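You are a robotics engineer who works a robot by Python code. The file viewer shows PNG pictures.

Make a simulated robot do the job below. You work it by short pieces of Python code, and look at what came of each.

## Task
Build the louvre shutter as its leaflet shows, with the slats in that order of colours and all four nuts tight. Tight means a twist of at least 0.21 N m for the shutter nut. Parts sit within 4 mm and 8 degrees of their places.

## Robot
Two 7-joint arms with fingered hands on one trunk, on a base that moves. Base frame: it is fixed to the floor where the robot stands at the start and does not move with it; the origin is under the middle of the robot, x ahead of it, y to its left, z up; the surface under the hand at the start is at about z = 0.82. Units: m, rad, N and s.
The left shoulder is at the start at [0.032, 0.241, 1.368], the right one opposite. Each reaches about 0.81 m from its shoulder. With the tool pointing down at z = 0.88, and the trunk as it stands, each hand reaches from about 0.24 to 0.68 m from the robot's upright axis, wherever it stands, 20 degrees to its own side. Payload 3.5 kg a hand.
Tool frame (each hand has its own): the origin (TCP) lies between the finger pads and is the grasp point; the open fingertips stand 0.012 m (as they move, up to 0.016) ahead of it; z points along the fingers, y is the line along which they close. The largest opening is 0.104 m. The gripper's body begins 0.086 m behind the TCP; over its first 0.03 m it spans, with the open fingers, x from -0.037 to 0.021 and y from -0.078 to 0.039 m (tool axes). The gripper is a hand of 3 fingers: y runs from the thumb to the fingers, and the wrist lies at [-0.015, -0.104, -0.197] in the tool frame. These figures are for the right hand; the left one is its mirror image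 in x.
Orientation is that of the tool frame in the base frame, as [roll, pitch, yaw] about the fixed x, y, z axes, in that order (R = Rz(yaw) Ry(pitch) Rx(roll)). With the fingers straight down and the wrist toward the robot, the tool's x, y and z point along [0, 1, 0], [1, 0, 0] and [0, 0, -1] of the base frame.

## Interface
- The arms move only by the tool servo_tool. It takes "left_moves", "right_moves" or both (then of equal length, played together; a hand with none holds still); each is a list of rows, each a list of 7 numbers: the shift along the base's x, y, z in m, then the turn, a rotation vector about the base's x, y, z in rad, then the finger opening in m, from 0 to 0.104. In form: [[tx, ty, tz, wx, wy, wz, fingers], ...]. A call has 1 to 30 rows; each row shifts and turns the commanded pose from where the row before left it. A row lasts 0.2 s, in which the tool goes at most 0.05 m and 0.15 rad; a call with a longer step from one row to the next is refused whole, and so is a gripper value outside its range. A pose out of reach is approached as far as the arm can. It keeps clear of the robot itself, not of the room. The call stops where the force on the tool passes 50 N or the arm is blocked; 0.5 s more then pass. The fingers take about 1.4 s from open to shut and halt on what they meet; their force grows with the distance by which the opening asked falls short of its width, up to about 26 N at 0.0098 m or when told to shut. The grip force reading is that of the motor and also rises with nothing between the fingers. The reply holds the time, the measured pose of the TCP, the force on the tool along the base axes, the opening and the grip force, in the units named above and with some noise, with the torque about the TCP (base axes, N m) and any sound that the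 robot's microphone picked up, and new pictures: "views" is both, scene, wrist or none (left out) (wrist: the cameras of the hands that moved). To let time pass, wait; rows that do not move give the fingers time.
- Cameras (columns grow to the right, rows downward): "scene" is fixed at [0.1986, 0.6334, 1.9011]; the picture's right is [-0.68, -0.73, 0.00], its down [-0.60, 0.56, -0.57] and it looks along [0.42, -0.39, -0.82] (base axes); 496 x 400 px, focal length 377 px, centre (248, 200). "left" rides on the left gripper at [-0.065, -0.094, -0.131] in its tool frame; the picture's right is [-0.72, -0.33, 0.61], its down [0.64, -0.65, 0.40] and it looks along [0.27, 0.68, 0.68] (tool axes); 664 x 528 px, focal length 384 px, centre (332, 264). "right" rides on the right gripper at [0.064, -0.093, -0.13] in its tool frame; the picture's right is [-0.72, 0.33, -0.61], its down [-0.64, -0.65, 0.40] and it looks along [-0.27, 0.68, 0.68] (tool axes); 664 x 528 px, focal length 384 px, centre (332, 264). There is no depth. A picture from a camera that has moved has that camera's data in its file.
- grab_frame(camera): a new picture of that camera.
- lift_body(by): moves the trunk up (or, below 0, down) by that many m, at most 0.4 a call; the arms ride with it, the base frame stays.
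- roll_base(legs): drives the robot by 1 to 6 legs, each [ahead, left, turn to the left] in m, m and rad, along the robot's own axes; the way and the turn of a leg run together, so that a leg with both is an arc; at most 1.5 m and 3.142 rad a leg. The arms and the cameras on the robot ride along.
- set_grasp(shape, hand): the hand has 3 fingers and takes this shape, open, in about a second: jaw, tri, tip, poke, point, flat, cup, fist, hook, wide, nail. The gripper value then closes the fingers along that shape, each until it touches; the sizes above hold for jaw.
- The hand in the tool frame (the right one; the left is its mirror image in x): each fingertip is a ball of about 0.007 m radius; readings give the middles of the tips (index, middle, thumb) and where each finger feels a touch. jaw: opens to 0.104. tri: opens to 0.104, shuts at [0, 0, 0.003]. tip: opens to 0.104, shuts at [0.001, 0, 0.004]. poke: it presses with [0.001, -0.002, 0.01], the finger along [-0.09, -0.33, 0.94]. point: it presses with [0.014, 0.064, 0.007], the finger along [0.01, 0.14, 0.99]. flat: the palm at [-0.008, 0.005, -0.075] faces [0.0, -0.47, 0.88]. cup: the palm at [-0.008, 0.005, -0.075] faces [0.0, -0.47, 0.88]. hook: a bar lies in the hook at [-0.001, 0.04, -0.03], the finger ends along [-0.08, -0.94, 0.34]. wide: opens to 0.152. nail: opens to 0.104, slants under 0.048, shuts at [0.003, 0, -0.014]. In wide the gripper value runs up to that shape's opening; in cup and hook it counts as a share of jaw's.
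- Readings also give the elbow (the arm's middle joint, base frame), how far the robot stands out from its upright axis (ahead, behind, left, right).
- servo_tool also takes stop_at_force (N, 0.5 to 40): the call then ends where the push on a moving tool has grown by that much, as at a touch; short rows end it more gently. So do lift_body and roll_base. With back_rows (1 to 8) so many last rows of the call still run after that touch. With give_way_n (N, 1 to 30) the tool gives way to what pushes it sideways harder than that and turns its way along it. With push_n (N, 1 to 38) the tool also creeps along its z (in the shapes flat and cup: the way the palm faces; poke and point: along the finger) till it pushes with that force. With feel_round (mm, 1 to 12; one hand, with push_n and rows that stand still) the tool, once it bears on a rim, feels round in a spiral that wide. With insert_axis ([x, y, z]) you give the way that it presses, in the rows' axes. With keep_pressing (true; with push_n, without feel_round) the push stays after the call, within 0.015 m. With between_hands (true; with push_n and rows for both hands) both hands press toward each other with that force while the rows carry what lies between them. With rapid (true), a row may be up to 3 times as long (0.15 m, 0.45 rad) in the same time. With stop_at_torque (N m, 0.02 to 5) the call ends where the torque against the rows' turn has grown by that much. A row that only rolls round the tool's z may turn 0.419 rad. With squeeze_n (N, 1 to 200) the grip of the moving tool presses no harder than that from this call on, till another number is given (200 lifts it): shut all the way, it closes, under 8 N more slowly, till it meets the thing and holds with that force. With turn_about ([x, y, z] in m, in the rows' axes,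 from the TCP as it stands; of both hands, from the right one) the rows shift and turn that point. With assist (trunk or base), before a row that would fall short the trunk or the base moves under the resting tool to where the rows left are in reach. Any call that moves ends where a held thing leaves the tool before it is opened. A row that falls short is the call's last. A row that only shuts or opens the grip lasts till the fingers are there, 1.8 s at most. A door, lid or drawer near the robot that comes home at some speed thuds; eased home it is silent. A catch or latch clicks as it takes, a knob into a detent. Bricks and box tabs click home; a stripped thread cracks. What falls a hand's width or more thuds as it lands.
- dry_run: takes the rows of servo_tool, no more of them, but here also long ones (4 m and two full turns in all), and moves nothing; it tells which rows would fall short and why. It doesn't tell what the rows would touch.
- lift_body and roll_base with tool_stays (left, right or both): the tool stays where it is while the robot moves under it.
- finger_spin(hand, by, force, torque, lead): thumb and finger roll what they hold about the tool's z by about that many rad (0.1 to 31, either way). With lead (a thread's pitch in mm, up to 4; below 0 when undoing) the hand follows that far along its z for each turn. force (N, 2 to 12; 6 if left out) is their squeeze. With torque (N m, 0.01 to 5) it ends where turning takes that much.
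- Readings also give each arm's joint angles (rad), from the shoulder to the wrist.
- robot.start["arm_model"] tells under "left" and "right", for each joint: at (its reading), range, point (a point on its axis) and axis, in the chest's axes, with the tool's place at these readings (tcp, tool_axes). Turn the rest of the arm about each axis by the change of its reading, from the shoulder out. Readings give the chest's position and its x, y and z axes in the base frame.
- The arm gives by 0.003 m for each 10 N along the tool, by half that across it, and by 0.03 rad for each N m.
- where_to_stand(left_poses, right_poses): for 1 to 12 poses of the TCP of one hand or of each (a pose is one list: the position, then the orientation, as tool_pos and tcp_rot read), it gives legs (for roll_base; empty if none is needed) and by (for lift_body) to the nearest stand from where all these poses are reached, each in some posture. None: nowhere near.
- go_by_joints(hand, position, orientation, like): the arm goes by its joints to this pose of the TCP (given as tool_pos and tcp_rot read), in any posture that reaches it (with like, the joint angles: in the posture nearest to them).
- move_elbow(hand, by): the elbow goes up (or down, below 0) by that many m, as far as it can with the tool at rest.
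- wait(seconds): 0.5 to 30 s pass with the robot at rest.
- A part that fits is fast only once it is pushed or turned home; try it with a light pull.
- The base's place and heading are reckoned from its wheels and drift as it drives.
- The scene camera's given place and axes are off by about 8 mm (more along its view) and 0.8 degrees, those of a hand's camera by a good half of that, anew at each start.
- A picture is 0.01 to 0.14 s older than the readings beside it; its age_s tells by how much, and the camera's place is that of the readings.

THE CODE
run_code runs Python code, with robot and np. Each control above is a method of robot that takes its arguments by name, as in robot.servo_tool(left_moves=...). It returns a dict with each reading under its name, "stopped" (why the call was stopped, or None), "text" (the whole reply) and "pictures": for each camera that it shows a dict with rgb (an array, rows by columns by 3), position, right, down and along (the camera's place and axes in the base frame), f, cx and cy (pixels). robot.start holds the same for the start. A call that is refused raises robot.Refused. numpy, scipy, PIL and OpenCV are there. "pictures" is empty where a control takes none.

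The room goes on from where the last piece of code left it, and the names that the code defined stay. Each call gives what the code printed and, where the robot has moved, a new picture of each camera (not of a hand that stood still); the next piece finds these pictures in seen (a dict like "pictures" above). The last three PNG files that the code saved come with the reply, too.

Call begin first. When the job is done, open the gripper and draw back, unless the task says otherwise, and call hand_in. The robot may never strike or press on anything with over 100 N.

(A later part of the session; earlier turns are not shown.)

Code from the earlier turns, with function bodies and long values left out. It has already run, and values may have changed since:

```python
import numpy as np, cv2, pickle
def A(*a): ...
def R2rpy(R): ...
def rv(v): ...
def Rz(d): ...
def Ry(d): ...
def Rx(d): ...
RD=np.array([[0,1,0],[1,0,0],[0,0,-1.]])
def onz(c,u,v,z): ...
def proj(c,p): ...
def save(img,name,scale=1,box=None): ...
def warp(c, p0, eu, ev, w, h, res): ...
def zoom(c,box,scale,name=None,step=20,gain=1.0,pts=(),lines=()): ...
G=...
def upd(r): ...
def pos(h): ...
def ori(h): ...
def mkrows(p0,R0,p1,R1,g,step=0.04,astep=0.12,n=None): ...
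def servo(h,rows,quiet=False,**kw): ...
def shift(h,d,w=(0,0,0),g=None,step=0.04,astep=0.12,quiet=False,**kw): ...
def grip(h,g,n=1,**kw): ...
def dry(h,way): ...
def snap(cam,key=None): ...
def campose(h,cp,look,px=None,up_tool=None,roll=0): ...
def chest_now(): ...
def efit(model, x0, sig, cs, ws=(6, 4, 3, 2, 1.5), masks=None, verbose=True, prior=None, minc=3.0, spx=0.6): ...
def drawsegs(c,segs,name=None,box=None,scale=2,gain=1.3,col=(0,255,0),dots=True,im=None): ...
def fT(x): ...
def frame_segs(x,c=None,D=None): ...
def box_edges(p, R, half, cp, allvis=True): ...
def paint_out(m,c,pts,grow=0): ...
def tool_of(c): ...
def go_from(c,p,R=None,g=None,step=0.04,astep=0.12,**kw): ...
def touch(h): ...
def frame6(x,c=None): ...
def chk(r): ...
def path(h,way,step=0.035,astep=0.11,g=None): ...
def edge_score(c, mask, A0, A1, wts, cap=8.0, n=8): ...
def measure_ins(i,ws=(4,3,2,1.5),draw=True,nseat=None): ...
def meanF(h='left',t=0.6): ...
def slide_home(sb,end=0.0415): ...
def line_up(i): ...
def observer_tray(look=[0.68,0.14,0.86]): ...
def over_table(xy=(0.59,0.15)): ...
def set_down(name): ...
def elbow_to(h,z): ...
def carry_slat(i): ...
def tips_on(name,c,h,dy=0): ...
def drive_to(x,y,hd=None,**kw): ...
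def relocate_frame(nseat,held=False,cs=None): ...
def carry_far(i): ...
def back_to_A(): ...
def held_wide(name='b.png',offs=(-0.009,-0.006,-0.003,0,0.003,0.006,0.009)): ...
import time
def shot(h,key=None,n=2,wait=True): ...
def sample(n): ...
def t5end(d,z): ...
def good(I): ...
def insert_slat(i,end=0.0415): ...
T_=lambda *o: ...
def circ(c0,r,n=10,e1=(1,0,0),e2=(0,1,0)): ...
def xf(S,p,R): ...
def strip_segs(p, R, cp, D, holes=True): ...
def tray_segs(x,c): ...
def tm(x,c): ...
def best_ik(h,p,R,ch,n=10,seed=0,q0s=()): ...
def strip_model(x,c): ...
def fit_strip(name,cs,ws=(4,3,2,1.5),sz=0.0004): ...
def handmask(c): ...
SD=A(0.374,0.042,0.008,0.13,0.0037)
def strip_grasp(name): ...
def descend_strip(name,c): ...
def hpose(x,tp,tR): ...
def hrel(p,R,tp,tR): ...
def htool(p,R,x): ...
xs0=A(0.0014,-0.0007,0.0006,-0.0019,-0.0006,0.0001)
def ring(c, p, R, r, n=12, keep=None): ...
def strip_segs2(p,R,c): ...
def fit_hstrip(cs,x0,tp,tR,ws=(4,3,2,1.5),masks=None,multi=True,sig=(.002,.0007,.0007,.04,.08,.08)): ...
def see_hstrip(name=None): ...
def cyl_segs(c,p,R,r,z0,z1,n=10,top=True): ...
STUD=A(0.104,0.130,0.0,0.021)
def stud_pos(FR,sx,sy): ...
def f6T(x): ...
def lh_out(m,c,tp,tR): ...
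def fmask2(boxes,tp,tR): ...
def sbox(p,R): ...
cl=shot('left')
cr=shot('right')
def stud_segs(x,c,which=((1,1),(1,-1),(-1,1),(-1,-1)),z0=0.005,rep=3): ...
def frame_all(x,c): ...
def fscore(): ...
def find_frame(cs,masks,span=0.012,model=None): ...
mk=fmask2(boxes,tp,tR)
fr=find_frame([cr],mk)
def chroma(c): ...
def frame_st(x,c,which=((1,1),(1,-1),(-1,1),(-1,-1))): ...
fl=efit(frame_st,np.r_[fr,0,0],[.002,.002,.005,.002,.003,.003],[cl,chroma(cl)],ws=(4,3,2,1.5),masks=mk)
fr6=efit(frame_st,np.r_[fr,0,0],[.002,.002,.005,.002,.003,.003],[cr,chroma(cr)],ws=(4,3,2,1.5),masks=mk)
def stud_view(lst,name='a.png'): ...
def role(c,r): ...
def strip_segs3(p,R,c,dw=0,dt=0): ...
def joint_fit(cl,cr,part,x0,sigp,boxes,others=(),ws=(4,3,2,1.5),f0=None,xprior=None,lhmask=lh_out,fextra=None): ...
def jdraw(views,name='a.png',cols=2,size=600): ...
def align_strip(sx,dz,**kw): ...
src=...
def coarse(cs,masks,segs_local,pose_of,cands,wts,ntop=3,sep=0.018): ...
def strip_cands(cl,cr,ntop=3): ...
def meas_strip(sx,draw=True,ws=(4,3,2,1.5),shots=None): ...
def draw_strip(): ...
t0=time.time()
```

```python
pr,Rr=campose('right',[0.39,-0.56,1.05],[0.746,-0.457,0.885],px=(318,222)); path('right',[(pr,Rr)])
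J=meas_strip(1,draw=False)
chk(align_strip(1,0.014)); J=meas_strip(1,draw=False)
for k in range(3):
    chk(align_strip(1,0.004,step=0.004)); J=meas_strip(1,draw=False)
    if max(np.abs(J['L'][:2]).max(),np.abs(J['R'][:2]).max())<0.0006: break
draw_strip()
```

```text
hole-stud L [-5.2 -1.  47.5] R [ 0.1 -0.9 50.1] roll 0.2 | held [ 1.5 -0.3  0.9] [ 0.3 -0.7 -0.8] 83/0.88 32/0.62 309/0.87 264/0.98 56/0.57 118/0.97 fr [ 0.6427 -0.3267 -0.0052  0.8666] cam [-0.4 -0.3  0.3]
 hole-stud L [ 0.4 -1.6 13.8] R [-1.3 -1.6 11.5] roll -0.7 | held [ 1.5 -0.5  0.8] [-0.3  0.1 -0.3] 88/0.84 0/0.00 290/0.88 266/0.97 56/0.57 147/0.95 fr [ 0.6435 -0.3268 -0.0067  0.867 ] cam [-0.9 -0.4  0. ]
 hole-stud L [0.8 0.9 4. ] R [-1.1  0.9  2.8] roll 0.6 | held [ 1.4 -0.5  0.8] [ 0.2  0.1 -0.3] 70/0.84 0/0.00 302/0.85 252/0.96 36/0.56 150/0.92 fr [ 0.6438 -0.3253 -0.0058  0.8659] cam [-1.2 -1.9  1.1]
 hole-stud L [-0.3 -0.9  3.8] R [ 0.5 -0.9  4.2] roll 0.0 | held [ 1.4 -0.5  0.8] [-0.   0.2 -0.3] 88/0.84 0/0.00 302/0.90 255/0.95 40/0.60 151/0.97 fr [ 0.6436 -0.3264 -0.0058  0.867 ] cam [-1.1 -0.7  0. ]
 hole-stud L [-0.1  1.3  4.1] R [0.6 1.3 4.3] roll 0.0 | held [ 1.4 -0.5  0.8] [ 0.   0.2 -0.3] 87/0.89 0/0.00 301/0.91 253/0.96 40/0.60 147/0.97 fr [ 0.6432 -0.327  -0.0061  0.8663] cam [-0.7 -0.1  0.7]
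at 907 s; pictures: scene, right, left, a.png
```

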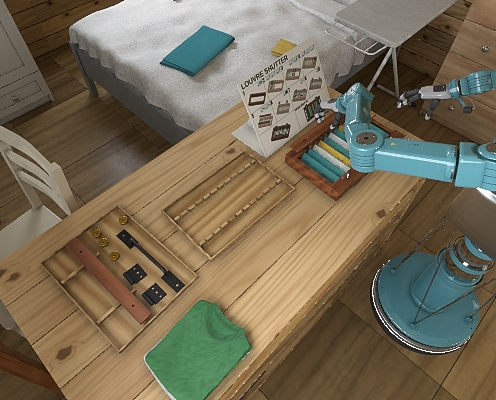

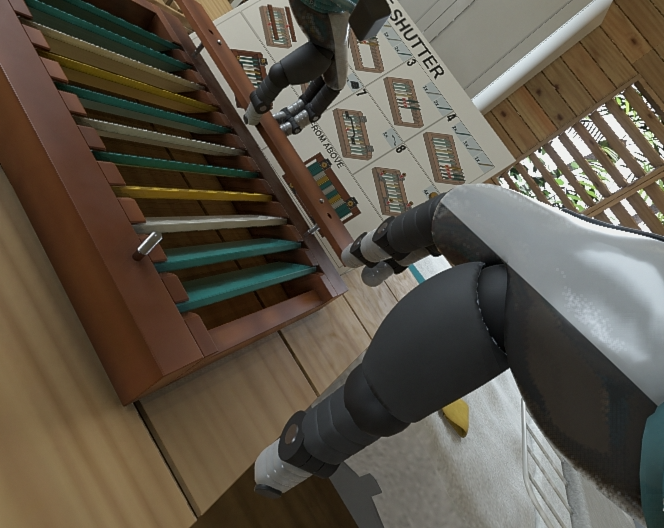

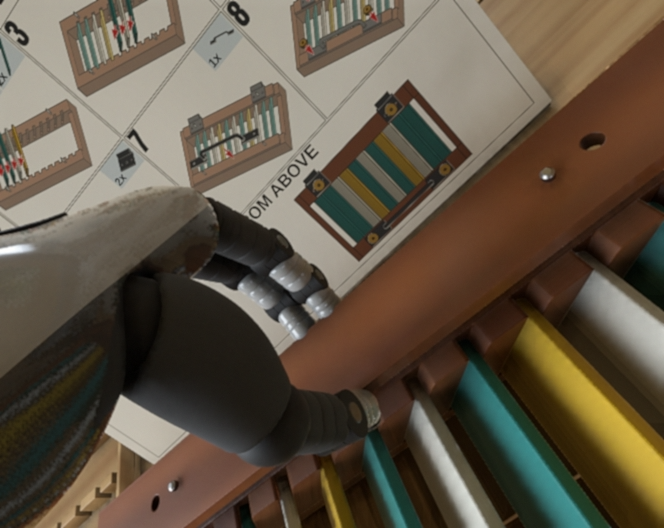

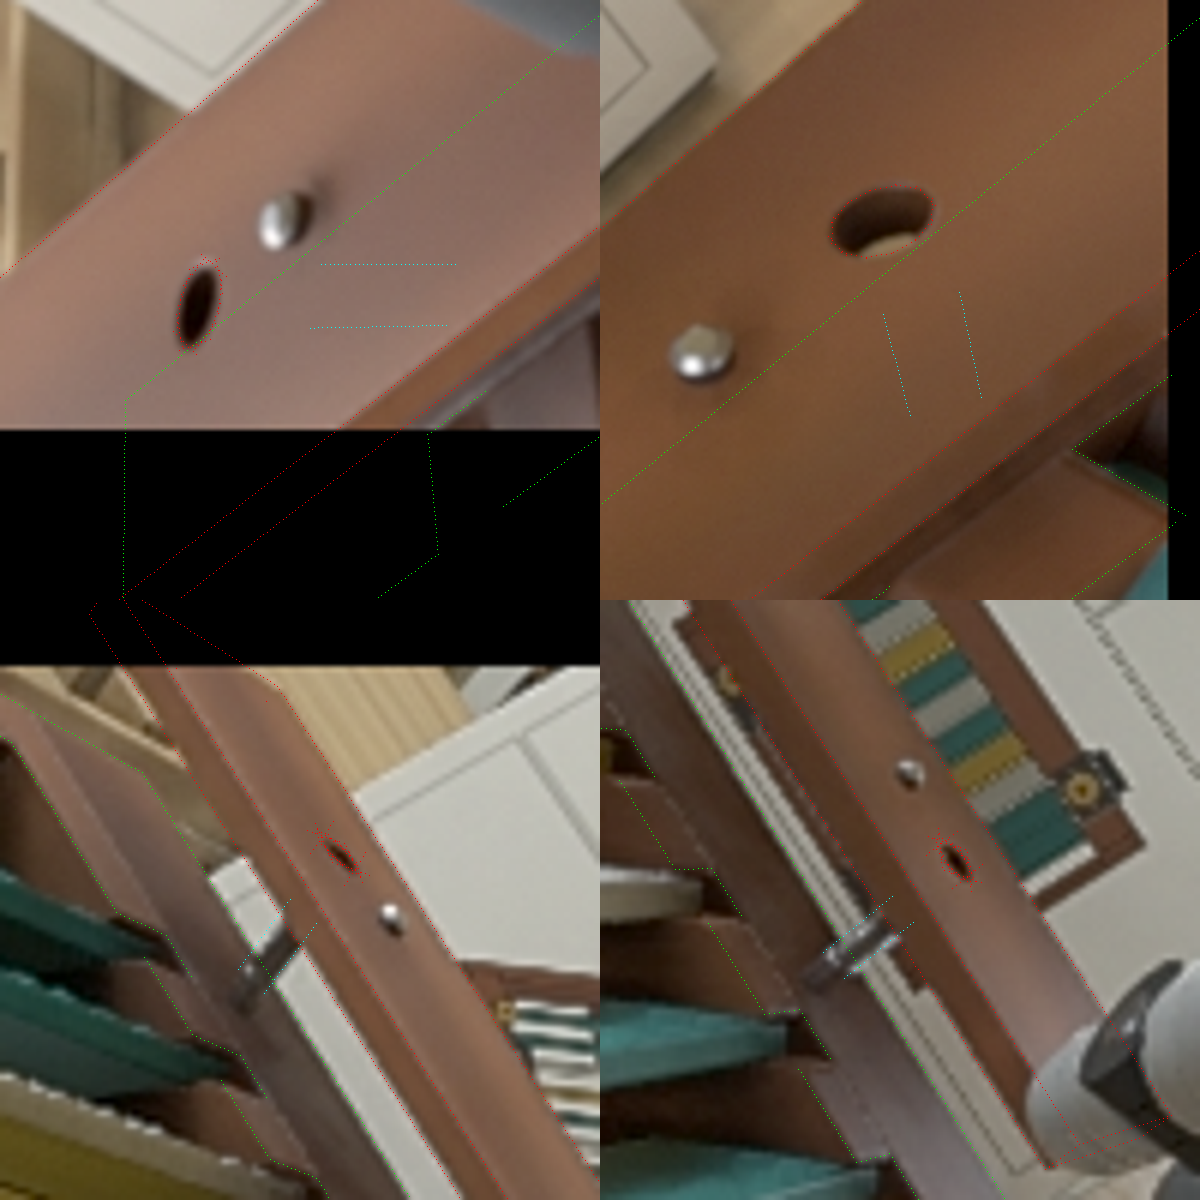

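```python
chk(shift('left',[-0.0002,-0.0006,-0.002],quiet=True)); J=meas_strip(1,draw=False)
d=-(J['L']+J['R'])/2; 
r=shift('left',[0.5*d[0],0.5*d[1],-0.009],step=0.0015,stop_at_force=2.5); J=meas_strip(1); print(G.r['left_mean force'])
```

```text
hole-stud L [2.1 0.8 1.7] R [-0.1  0.8  1.9] roll 0.2 | held [ 1.7 -0.4  0.8] [0.2 0.2 0.3] 81/0.81 0/0.00 311/0.89 254/0.96 36/0.44 151/0.92 fr [ 0.6437 -0.3268 -0.0061  0.867 ] cam [-1.3 -0.4 -0.1]
L t 909.8 p [0.7475, -0.3295, 0.8928] rpy [-179.9    0.1   89.5] F [-0.7, 0.3, -0.8] M [-0.02, 0.01, -0.02] w 0.0349 gf 15.4 
   | left_touch: [[-0.0069, 0.0215, 0.0041], [0.0113, 0.0221, 0.004], [0.0001, -0.0211, 0.0036]]
   | left joints allow a turn about the tool's z of: [1.396, -1.222]
 hole-stud L [ 0.9 -0.1  1. ] R [ -0.8   0.5 -16. ] roll 0.1 | held [ 1.8 -0.3  0.8] [0.1 3.8 0.2] 56/0.96 0/0.00 302/0.84 207/0.94 28/0.43 164/0.92 fr [ 0.6433 -0.3268 -0.0069  0.8665] cam [-1.1 -0.6  0.5]
[-0.31, 0.09, -1.03]
at 910 s; pictures: scene, left, a.png
```

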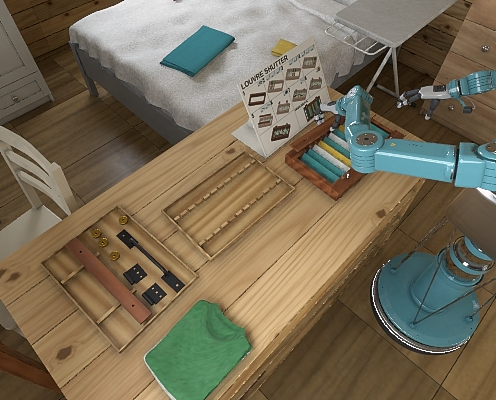

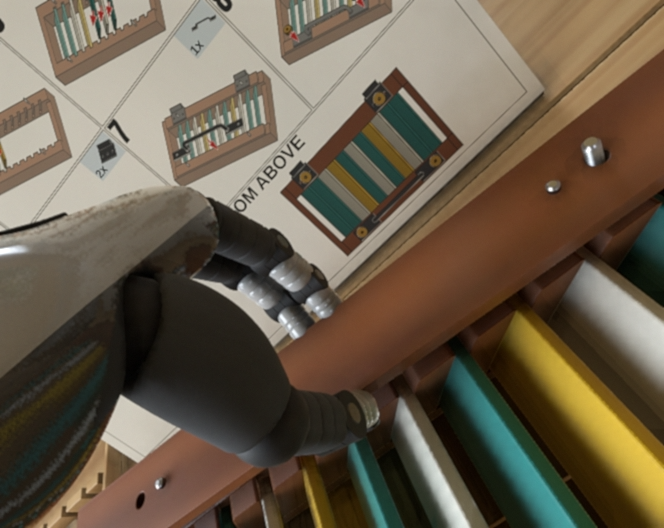

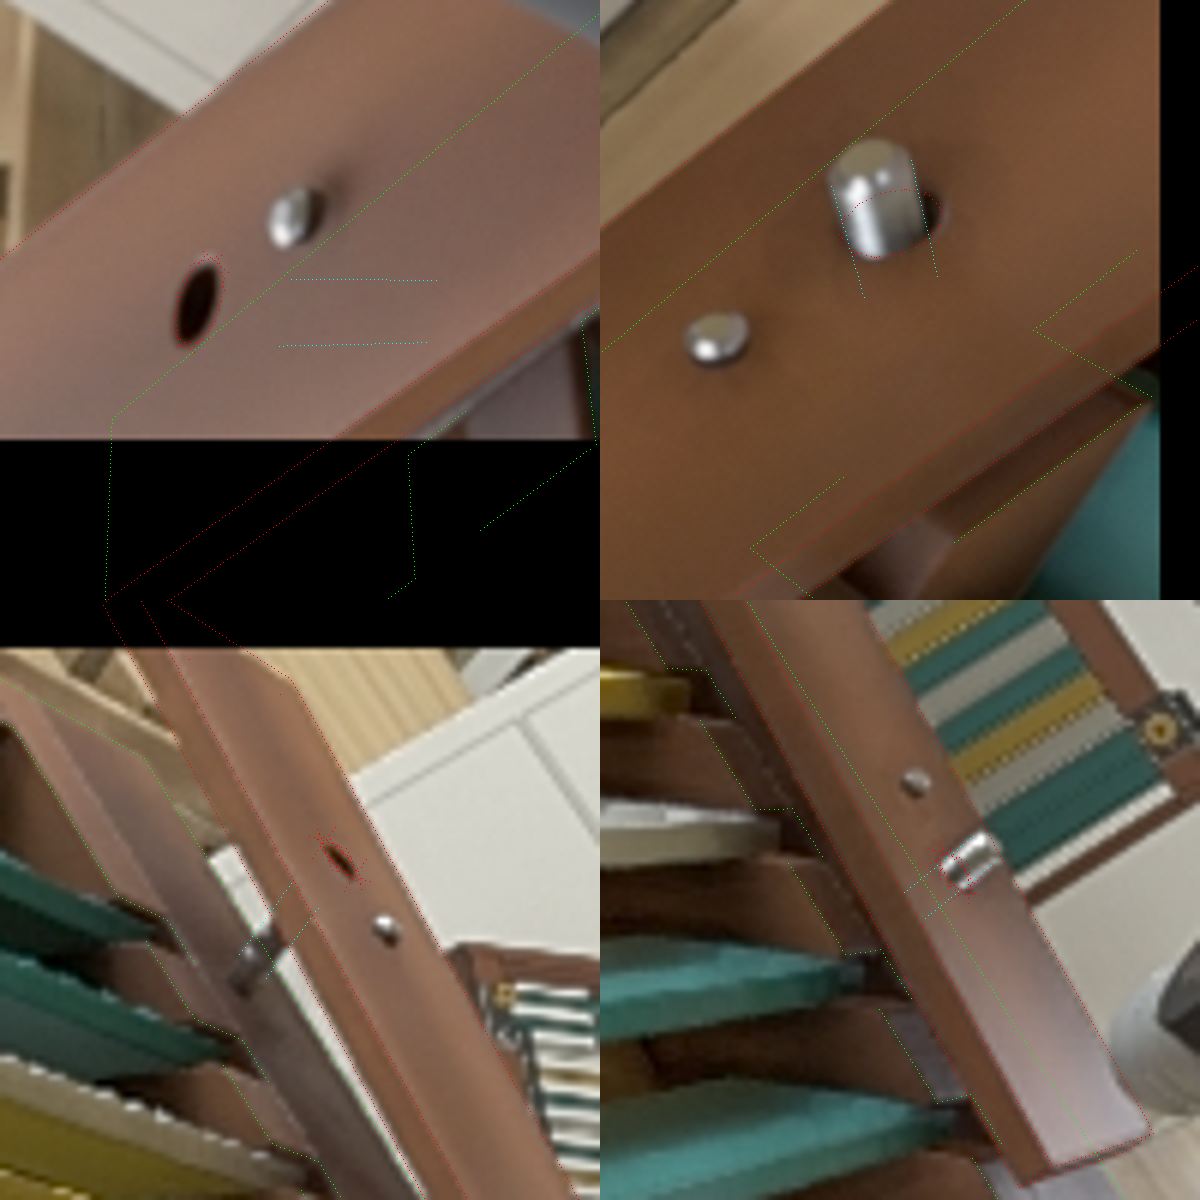

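```python
def swing(ang,about,dz=0.0,dy=0.0,n=3):
    tp=pos('left'); Rr=rv([0,0,ang]); d=(Rr@(tp-about)+about)-tp+A(0,dy,dz)
    return servo('left',mkrows(np.zeros(3),np.eye(3),d,Rr,0.0,n=n),quiet=True,stop_at_force=4)
pR=stud_pos(J['X'][:6],1,-1)[0]
swing(0.005,pR); J=meas_strip(1); print(G.r['left_mean force'])
```

```text
hole-stud L [-1.4  0.2 -6.2] R [-1.   0.2 -7.7] roll 0.2 | held [ 1.5 -0.   0.7] [ 0.2  0.5 -0.2] 58/0.98 0/0.00 300/0.89 200/0.93 24/0.50 167/0.91 fr [ 0.6435 -0.3261 -0.0051  0.867 ] cam [-1.3 -1.2 -0.2]
[1.88, 0.15, -0.49]
at 912 s; pictures: scene, a.png
```

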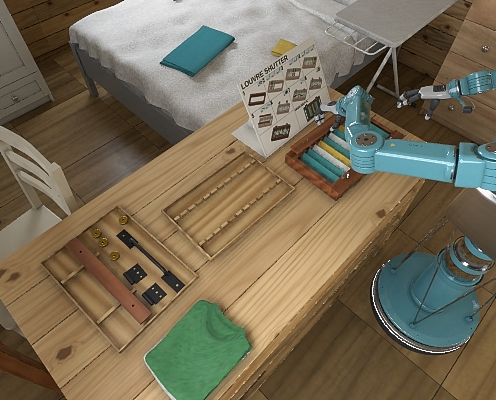

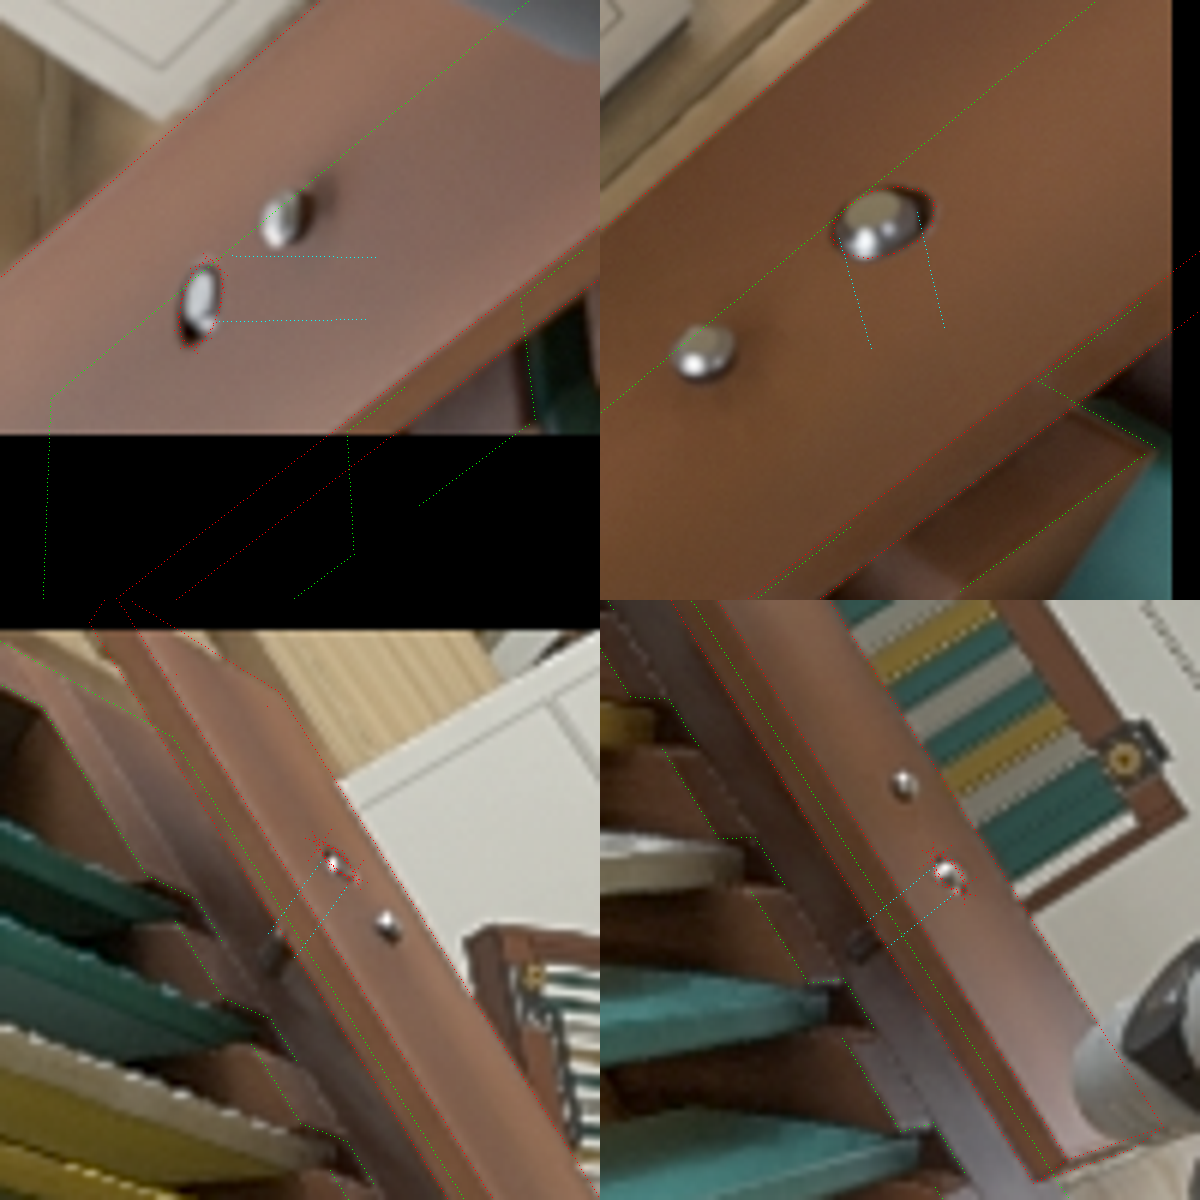

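```python
STUD[3]=0.0258
r=shift('left',[0.0008,0,-0.014],step=0.003,stop_at_force=4)
grip('left',0.05,1); chk(shift('left',[0,0,0.05],step=0.012,stop_at_force=5,quiet=True))
cl=shot('left'); cr=shot('right')
def seated_strip(FR,sx):
    p,R=fT(FR) if len(FR)==4 else f6T(FR); return p+R@A(sx*STUD[0],0,SD[2]),R@Rz(90)
G.covers=lambda: [sbox(*seated_strip(G.FR,1))]
x=efit(lambda x,c:strip_segs3(A(x[0],x[1],x[3]),rv([0,0,x[2]])@Rz(90)@Ry(np.degrees(x[4])),c)[:-72 if c['hand']=='left' else -24],[0.747,-0.3267,-0.006,0.8745,0],[.003,.003,.01,.004,.02],[cl,cr],ws=(4,3,2,1.5))
drawsegs(cr,strip_segs3(*seated_strip(G.FR,1),cr),'a.png',box=(120,0,400,320),scale=3.5)
```

```text
L t 913.5 p [0.7472, -0.3295, 0.8828] rpy [-179.9    0.2   89.4] F [0.3, 1.3, 1.4] M [0.0, 0.01, -0.04] w 0.0357 gf 14.9 STOP:stopped in row 5 (left hand): the force on the tool changed by as much as was asked; the commanded pose now lies on the row's line, as far along as the tool got
   | left_touch: [[-0.0073, 0.0211, 0.0034], [0.0109, 0.0216, 0.0039], [-0.0004, -0.0216, 0.0037]]
   | left joints allow a turn about the tool's z of: [1.396, -1.222]
   | stopped in row 5 (left hand): the force on the tool changed by as much as was asked; the commanded pose now lies on the row's line, as far along as the tool got
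L t 914.8 p [0.747, -0.3298, 0.8832] rpy [-179.9    0.2   89.5] F [0.4, 0.7, 0.3] M [-0.01, 0.01, 0.02] w 0.0497 gf 0.0 
   | left_mean force: [-0.31, 0.34, 0.14]
   | right_mean force: [0.12, 0.01, 0.13]
   | left joints allow a turn about the tool's z of: [1.396, -1.222]
fit n 316 med 0.33 in 0.7 x [ 0.7466 -0.3264 -0.0038  0.8746  0.0004] sd [0.0623 0.2313 0.6813 0.1067 0.9534]
at 918 s; pictures: scene, left, a.png
```

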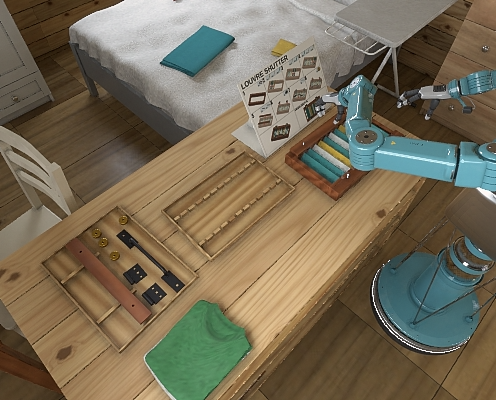

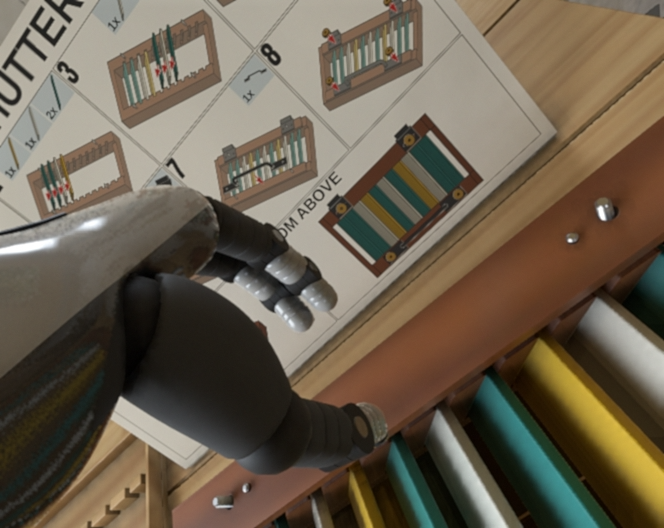

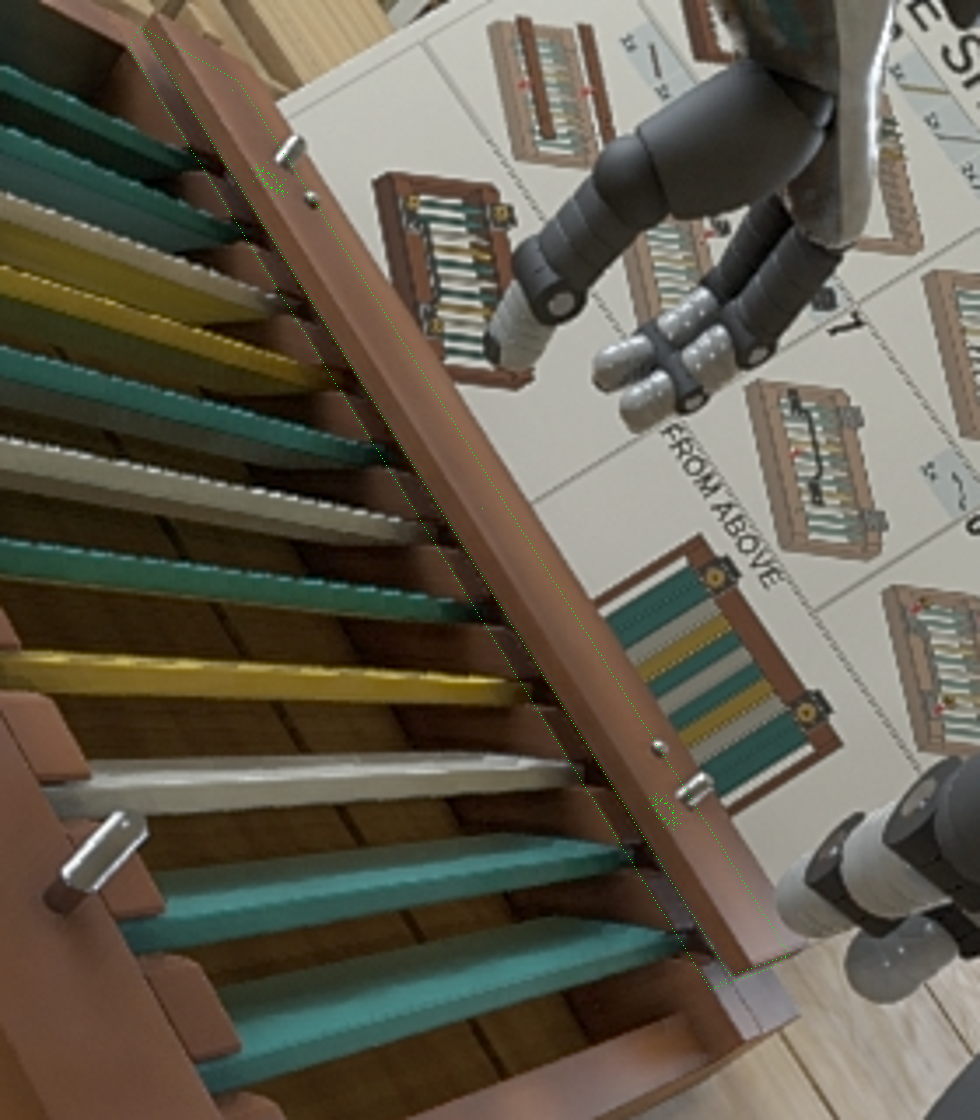

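```python
best=None
for z in (0.876,0.879,0.882,0.885):
    x=efit(lambda x,c:strip_segs3(A(x[0],x[1],x[3]),rv([0,0,x[2]])@Rz(90)@Ry(np.degrees(x[4]))@Rx(np.degrees(x[5])),c)[:-72 if c['hand']=='left' else -24],[0.747,-0.3267,-0.006,z,0,0],[.001,.002,.004,.004,.02,.05],[cl,cr],ws=(4,3,2,1.5))
pr,Rr=campose('right',[0.55,-0.66,0.98],[0.746,-0.42,0.875],px=(300,170)); print(pr,np.degrees(R2rpy(Rr)))
r=dry('right',[(pr+[0,0,0.04],Rr),(pr,Rr)])
```

```text
fit n 342 med 0.2 in 0.77 x [ 0.7466 -0.3267 -0.0039  0.8762  0.0003 -0.0772] sd [0.059  0.2262 0.6058 0.1455 0.9755 5.5726]
fit n 450 med 0.13 in 0.97 x [ 0.7467 -0.3284 -0.0042  0.8821  0.0008 -0.0003] sd [0.0446 0.2356 0.466  0.0765 0.7031 1.9976]
fit n 448 med 0.13 in 0.96 x [ 0.7468 -0.3258 -0.004   0.8821  0.0005 -0.0007] sd [0.0453 0.2915 0.4751 0.0773 0.7154 1.9932]
fit n 448 med 0.13 in 0.96 x [ 0.7467 -0.3258 -0.004   0.8821  0.0005 -0.0007] sd [0.0453 0.2914 0.475  0.0772 0.7152 1.9931]
[ 0.6806 -0.5922  0.8889] [161.1106   1.1667 144.1681]
every row is in reach
right fingertips at the last pose, as now bent (base frame): [[0.709, -0.542, 0.905], [0.723, -0.551, 0.905], [0.649, -0.636, 0.868]]
at 918 s; pictures: scene
```

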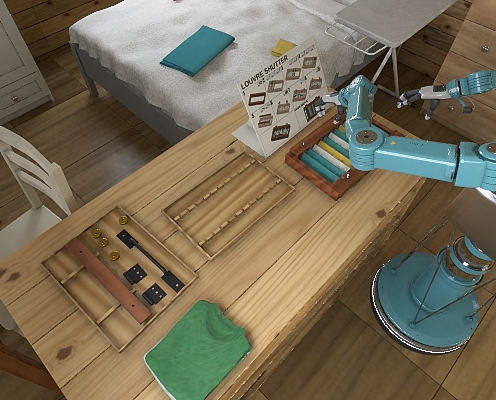

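```python
s=snap('scene'); print('board',[onz(s,u,v,0.85).round(2) for u,v in ((325,30),(385,55),(400,45))],'table corner',onz(s,443,152,0.82),onz(s,335,90,0.82))
HP=np.array([(a,b,z) for a in (-.03,.025) for b,z in ((-.07,.012),(.075,.012),(-.07,-.05),(.07,-.05),(-.08,-.12),(.04,-.12),(-.15,-.2),(-.06,-.24))]+[(0.085,-0.093,-0.13),(0.064,-0.115,-0.15)])
for cp in ([0.50,-0.64,0.915],[0.58,-0.72,0.90],[0.64,-0.78,0.885]):
  for roll in range(-180,180,30):
    pr,Rr=campose('right',cp,[0.746,-0.44,0.871],px=(300,130),roll=roll); P=HP@Rr.T+pr
    ov=(P[:,1]>-0.66)&(P[:,0]>0.36); zmin=P[ov,2].min() if ov.any() else 9
    if zmin<0.85: continue
    o=best_ik('right',pr,Rr,chest_now(),n=0,q0s=[G.r['right_joint angles']])
    if o: print(cp,roll,pr.round(3),'zmin %.3f'%zmin,'zall %.3f'%P[:,2].min(),round(o[0][0],2),o[0][1].round(2),o[0][2].round(2))
print(G.r['right_joint angles'])
```

```text
board [array([ 1.22, -0.83,  0.85]), array([ 0.9 , -0.88,  0.85]), array([ 0.89, -0.99,  0.85])] table corner [ 0.4017 -0.572   0.82  ] [ 0.9147 -0.5494  0.82  ]
[0.5, -0.64, 0.915] -120 [ 0.634 -0.551  0.979] zmin 0.897 zall 0.897 0.78 [ 0.86  0.38 -1.37  1.57 -1.1  -0.49 -0.16] [ 0.22 -0.79  1.02]
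[0.5, -0.64, 0.915] -90 [ 0.658 -0.585  0.96 ] zmin 0.894 zall 0.894 0.82 [ 0.98  0.42 -1.37  1.57 -0.58 -0.47 -0.03] [ 0.24 -0.81  1.05]
[0.5, -0.64, 0.915] -60 [ 0.67  -0.608  0.923] zmin 0.898 zall 0.884 0.84 [ 1.07  0.44 -1.39  1.46 -0.09 -0.36  0.1 ] [ 0.25 -0.82  1.07]
[0.58, -0.72, 0.9] -150 [ 0.635 -0.571  0.968] zmin 0.854 zall 0.828 0.63 [ 1.19  0.32 -1.94  0.99 -2.17 -0.95  0.89] [ 0.28 -0.79  1.08]
[0.58, -0.72, 0.9] -120 [ 0.674 -0.593  0.972] zmin 0.893 zall 0.882 0.68 [ 1.27  0.39 -1.88  1.13 -2.06 -0.69  1.31] [ 0.28 -0.81  1.1 ]
[0.58, -0.72, 0.9] -90 [ 0.708 -0.616  0.952] zmin 0.923 zall 0.879 0.69 [ 0.91  0.29 -0.94  1.05 -0.74  0.44 -0.11] [ 0.25 -0.78  1.03]
[0.58, -0.72, 0.9] -60 [ 0.728 -0.631  0.915] zmin 0.905 zall 0.873 0.64 [ 1.2   0.24 -1.4   0.71 -0.28  0.53  0.27] [ 0.3  -0.77  1.09]
[1.299, 0.62, -1.499, 1.988, 0.56, -0.84, 0.794]
at 918 s; pictures: none, as the robot has not moved
```

```python
pr,Rr=campose('right',[0.50,-0.64,0.915],[0.746,-0.44,0.871],px=(300,130),roll=-60)
path('right',[(pr+[-0.03,-0.02,0.05],Rr),(pr,Rr)],step=0.02,astep=0.08)
cr=shot('right')
im=warp(cr,[0.725,-0.12,0.905],[0,-1,0],[0,0,-1],0.43,0.06,0.0003); save(np.uint8(255*(im/255.)**0.65),'a.png')
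u,v=proj(cr,[0.746,-0.44,0.871]); zoom(cr,(u-110,v-70,u+110,v+70),6,'b.png',step=0,gain=1.5)
```

```text
at 922 s; pictures: scene, right, a.png, b.png
```

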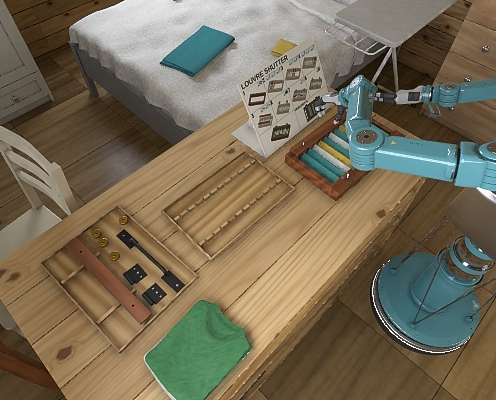

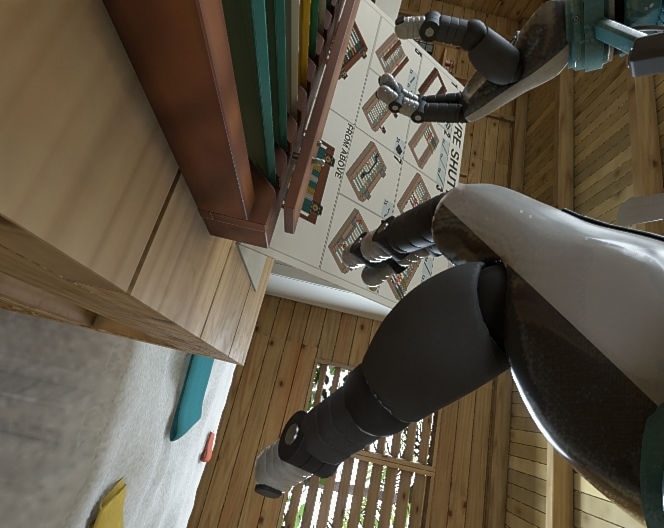

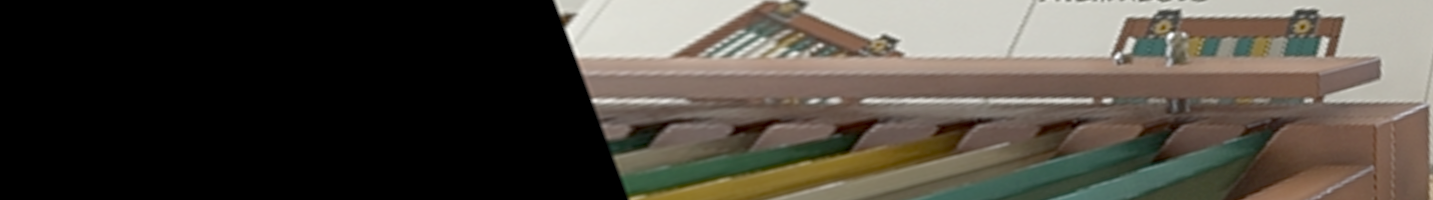

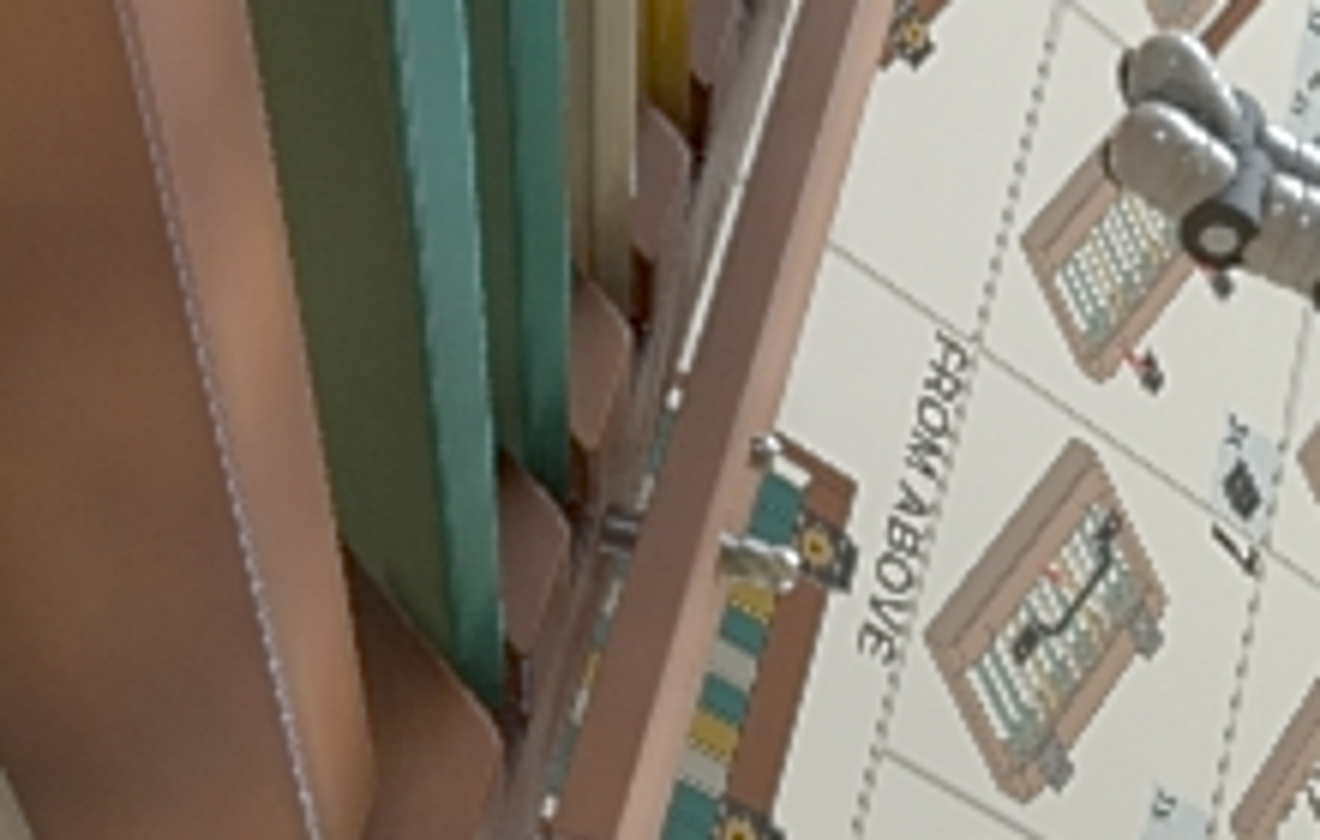

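```python
r=upd(robot.set_grasp(shape='poke',hand='left')); G.grip['left']=0.0
path('left',[([0.748,-0.326,0.915],RD)],step=0.015)
c=shot('left'); TIP=A(G.r['left_fingertips'][0]); print(TIP)
chk(go_from(c,A(0.7467,-0.3265,0.8821+0.007+0.006)-RD@TIP,RD,step=0.008,quiet=True))
r=shift('left',[0,0,-0.018],step=0.002,stop_at_force=10); print(meanF(),pos('left'))
def gap_view(name='a.png'):
    cr=shot('right'); im=warp(cr,[0.725,-0.28,0.905],[0,-1,0],[0,0,-1],0.27,0.06,0.0002); save(np.uint8(255*(im/255.)**0.65),name)
gap_view()
```

```text
[-0.003  -0.0014  0.0029]
L t 928.8 p [0.7486, -0.3221, 0.8862] rpy [179.6   0.3  90. ] F [0.1, -0.8, 0.2] M [0.0, 0.02, 0.02] w 0.0001 gf 0.1 STOP:stopped in row 9 (left hand): the force on the tool changed by as much as was asked; the commanded pose now lies on the row's line, as far along as the tool got
   | left_touch: [[-0.0054, 0.0025, 0.0111], -, -]
   | left joints allow a turn about the tool's z of: [1.396, -1.222]
   | stopped in row 9 (left hand): the force on the tool changed by as much as was asked; the commanded pose now lies on the row's line, as far along as the tool got
[ 0.37 -0.41  1.32] [ 0.7473 -0.3224  0.8876]
at 930 s; pictures: scene, left, a.png
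```

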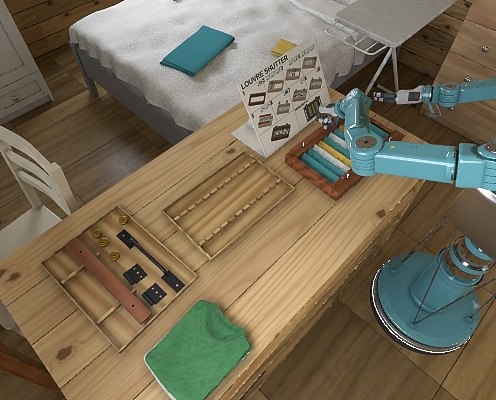

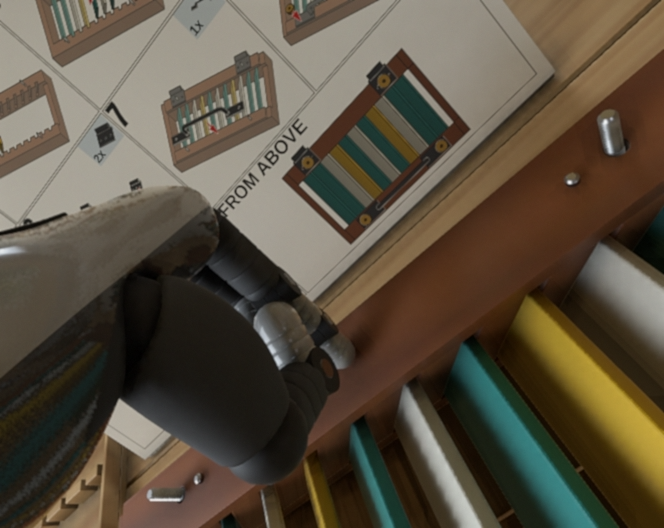

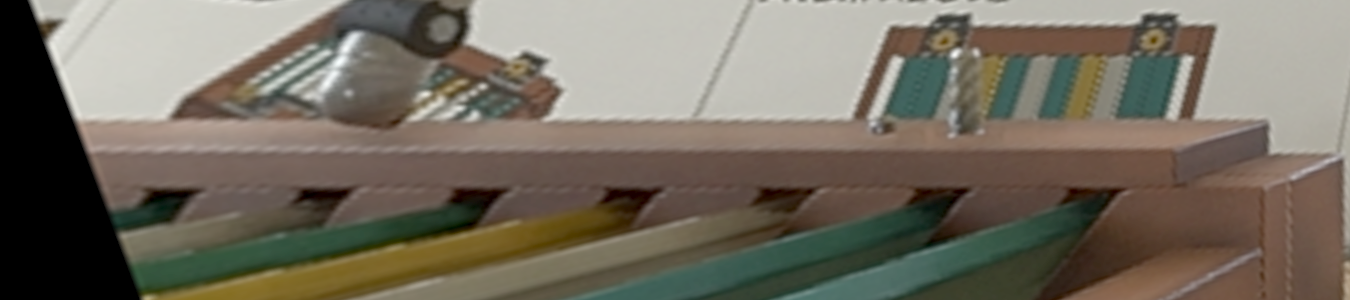

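```python
def press_at(p,F=14,h=0.012):
    TIP=A(G.r['left_fingertips'][0]); c=shot('left'); t=A(p)+[0,0,0.008+h]-RD@TIP
    chk(go_from(c,t,RD,step=0.025,quiet=True))
    r=shift('left',[0,0,-h-0.010],step=0.002,stop_at_force=F,quiet=True); z=pos('left')[2]
    chk(shift('left',[0,0,0.018],step=0.009,quiet=True)); return z
chk(shift('left',[0,0,0.025],step=0.012,quiet=True))
for y in (-0.3265+0.085,-0.3265-0.09): print(press_at([0.7467,y,0.8743]))
chk(shift('left',[0,0.05,0.04],quiet=True))
cl=shot('left'); cr=shot('right')
x=efit(lambda x,c:strip_segs3(A(x[0],x[1],x[3]),rv([0,0,x[2]])@Rz(90)@Ry(np.degrees(x[4]))@Rx(np.degrees(x[5])),c)[:20],[0.747,-0.3267,-0.004,0.8745,0,0],[.002,.002,.004,.004,.02,.05],[cl,cr],ws=(4,3,2,1.5))
gap_view()
```

```text
L t 935.7 p [0.7495, -0.2393, 0.8845] rpy [179.9   0.1  90.1] F [-1.1, 0.6, 2.5] M [0.0, -0.01, -0.02] w 0.0001 gf 0.0 STOP:stopped in row 11 (left hand): the force on the tool changed by as much as was asked; the commanded pose now lies on the row's line, as far along as the tool got
   | left_touch: [[-0.0055, 0.0034, 0.01], -, -]
   | left joints allow a turn about the tool's z of: [1.396, -1.571]
   | stopped in row 11 (left hand): the force on the tool changed by as much as was asked; the commanded pose now lies on the row's line, as far along as the tool got
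0.8845
L t 942.5 p [0.7451, -0.4143, 0.8862] rpy [179.7   0.2  90.1] F [-0.8, -0.2, 3.3] M [-0.02, -0.01, -0.02] w 0.0001 gf 0.2 STOP:stopped in row 11 (left hand): the force on the tool changed by as much as was asked; the commanded pose now lies on the row's line, as far along as the tool got
   | left_touch: [[-0.0049, 0.0037, 0.0111], -, -]
   | left joints allow a turn about the tool's z of: [1.396, -0.873]
   | stopped in row 11 (left hand): the force on the tool changed by as much as was asked; the commanded pose now lies on the row's line, as far along as the tool got
0.8862
fit n 393 med 0.15 in 0.9 x [ 0.7469 -0.3276 -0.0051  0.8749 -0.0012  0.0089] sd [0.0538 0.0702 0.4747 0.1007 0.8335 2.2888]
at 945 s; pictures: scene, left, a.png
```

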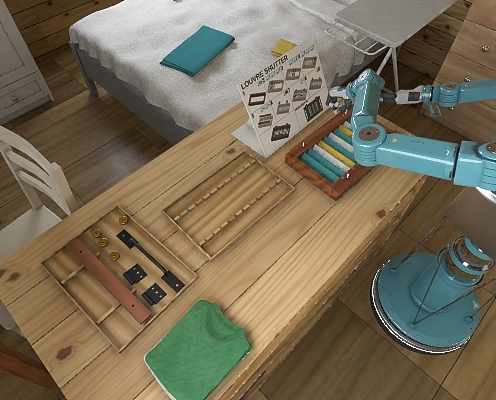

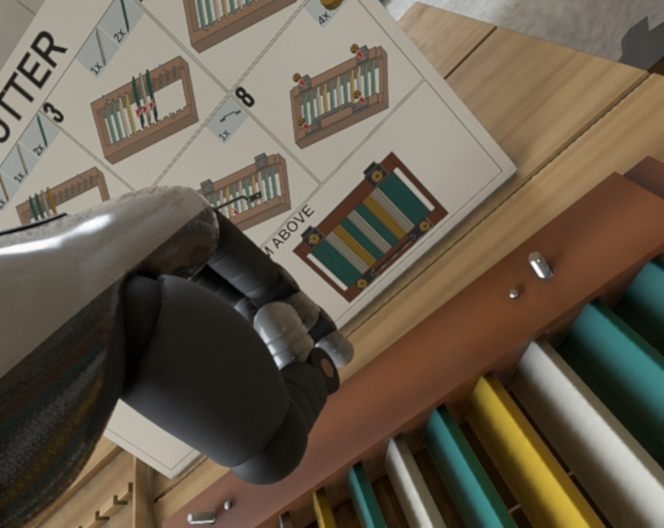

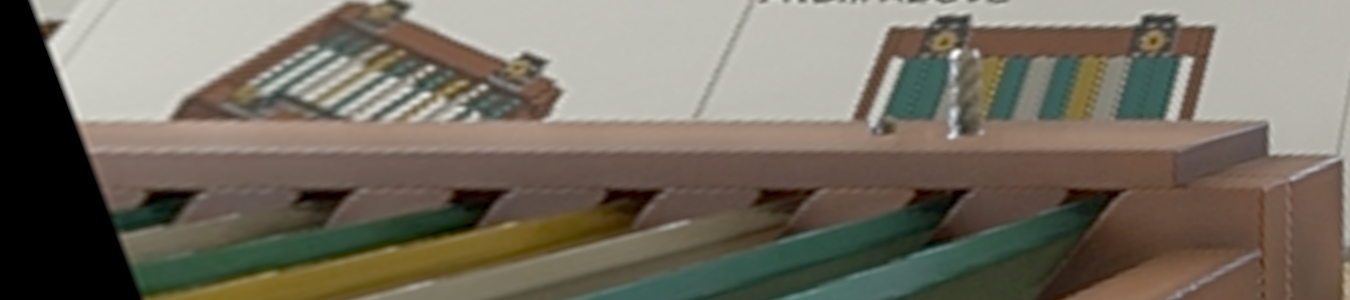

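```python
src='''
def bxy(): return A(*G.r['robot x, y, heading'][:2],0)
def hdg(): return np.degrees(G.r['robot x, y, heading'][2])
def rel49(p,R):
    Q=Rz(hdg()+49); return bxy()+Q@A(p),Q@R
def right_travel():
    p,R=rel49([0.36,-0.33,1.04],Rz(5)@RD)
    path('right',[(pos('right')+[-0.02,0,max(0.0,min(0.06,1.04-pos('right')[2]))],ori('right')),(p,R)],step=0.03)
def left_travel(**kw):
    p,R=rel49([0.62,0.19,0.98],RD); q=pos('left').copy(); q[2]=max(q[2],0.97)
    path('left',[(q,ori('left')),(p,R)],**kw)
def to_tray(st=(0.079,0.289)):
    right_travel(); left_travel(); b=bxy()
    if abs(hdg()+49)>2: drive_to(b[0],b[1],-49)
    drive_to(*st)
def find_tray(cs):
    def tm(x,c): return handmask(c)
    best=None
    for dx in (-0.005,0.005):
        for dy in (-0.008,0,0.008):
            x=efit(lambda x,c:tray_segs(np.r_[x,G.tray[4:6],0],c)[:4],G.tray[:4]+A(dx,dy,0,0),[.008,.008,.015,.0005],cs,ws=(7,4,2.5,1.5),verbose=False); s=fscore()
            if best is None or s[0]>best[0][0]: best=(s,x)
    print(' tray',best[1],best[0],'shift',np.round((best[1]-G.tray[:4])*1000,1)); return best[1]
def find_strip(name,c):
    best=None
    for dx in (-0.006,0,0.006):
        for dy in (-0.008,-0.004,0,0.004,0.008):
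            x=efit(lambda x,c:strip_segs3(x[[0,1,3]],rv([0,0,x[2]]),c),G.strips[name]+A(dx,dy,0,0),[.006,.006,.02,.0004],[c],ws=(6,4,2.5,1.5),verbose=False); s=fscore()
            if best is None or s[0]>best[0][0]: best=(s,x)
    print(' strip',best[1],best[0],'shift',np.round((best[1]-G.strips[name])*1000,1)); G.strips[name]=best[1]
'''
open('lib33.py','w').write(src); exec(src)
r=upd(robot.set_grasp(shape='jaw',hand='left')); G.grip['left']=0.104; grip('left',0.05,1,quiet=True)
to_tray()
p,R=strip_grasp('plain')
path('left',[([0.80,0.56,0.96],Rz(45)@RD),(p+[0,0,0.06],R)],g=0.05)
c=shot('left'); G.strips['plain'][3]=0.846; find_strip('plain',c); print(G.r['left_joint angles'],G.r['left_elbow'])
drawsegs(c,strip_model(G.strips['plain'],c),'a.png',scale=2)
```

```text
base [0.0659, -0.3997, -0.837] chest [0.0939, -0.4322, 1.2334] lean 6.1 travel [-0.327, 0.427] out [0.548, 0.24, 0.659, 0.362]
base [0.0786, 0.2998, -0.813] chest [0.1001, 0.2718, 1.233] lean 6.1 travel [-0.327, 0.427] out [0.547, 0.24, 0.659, 0.361]
 strip [0.8151 0.6227 0.0814 0.8453] (np.float64(285.45721766656754), np.float64(0.8899082568807339), 327) shift [ 1.3  5.2  1.7 -0.7]
[1.063, 1.396, -1.306, 0.962, 1.105, -1.536, 2.101] [0.5482, 0.5723, 1.1914]
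at 964 s; pictures: scene, right, left, a.png
```

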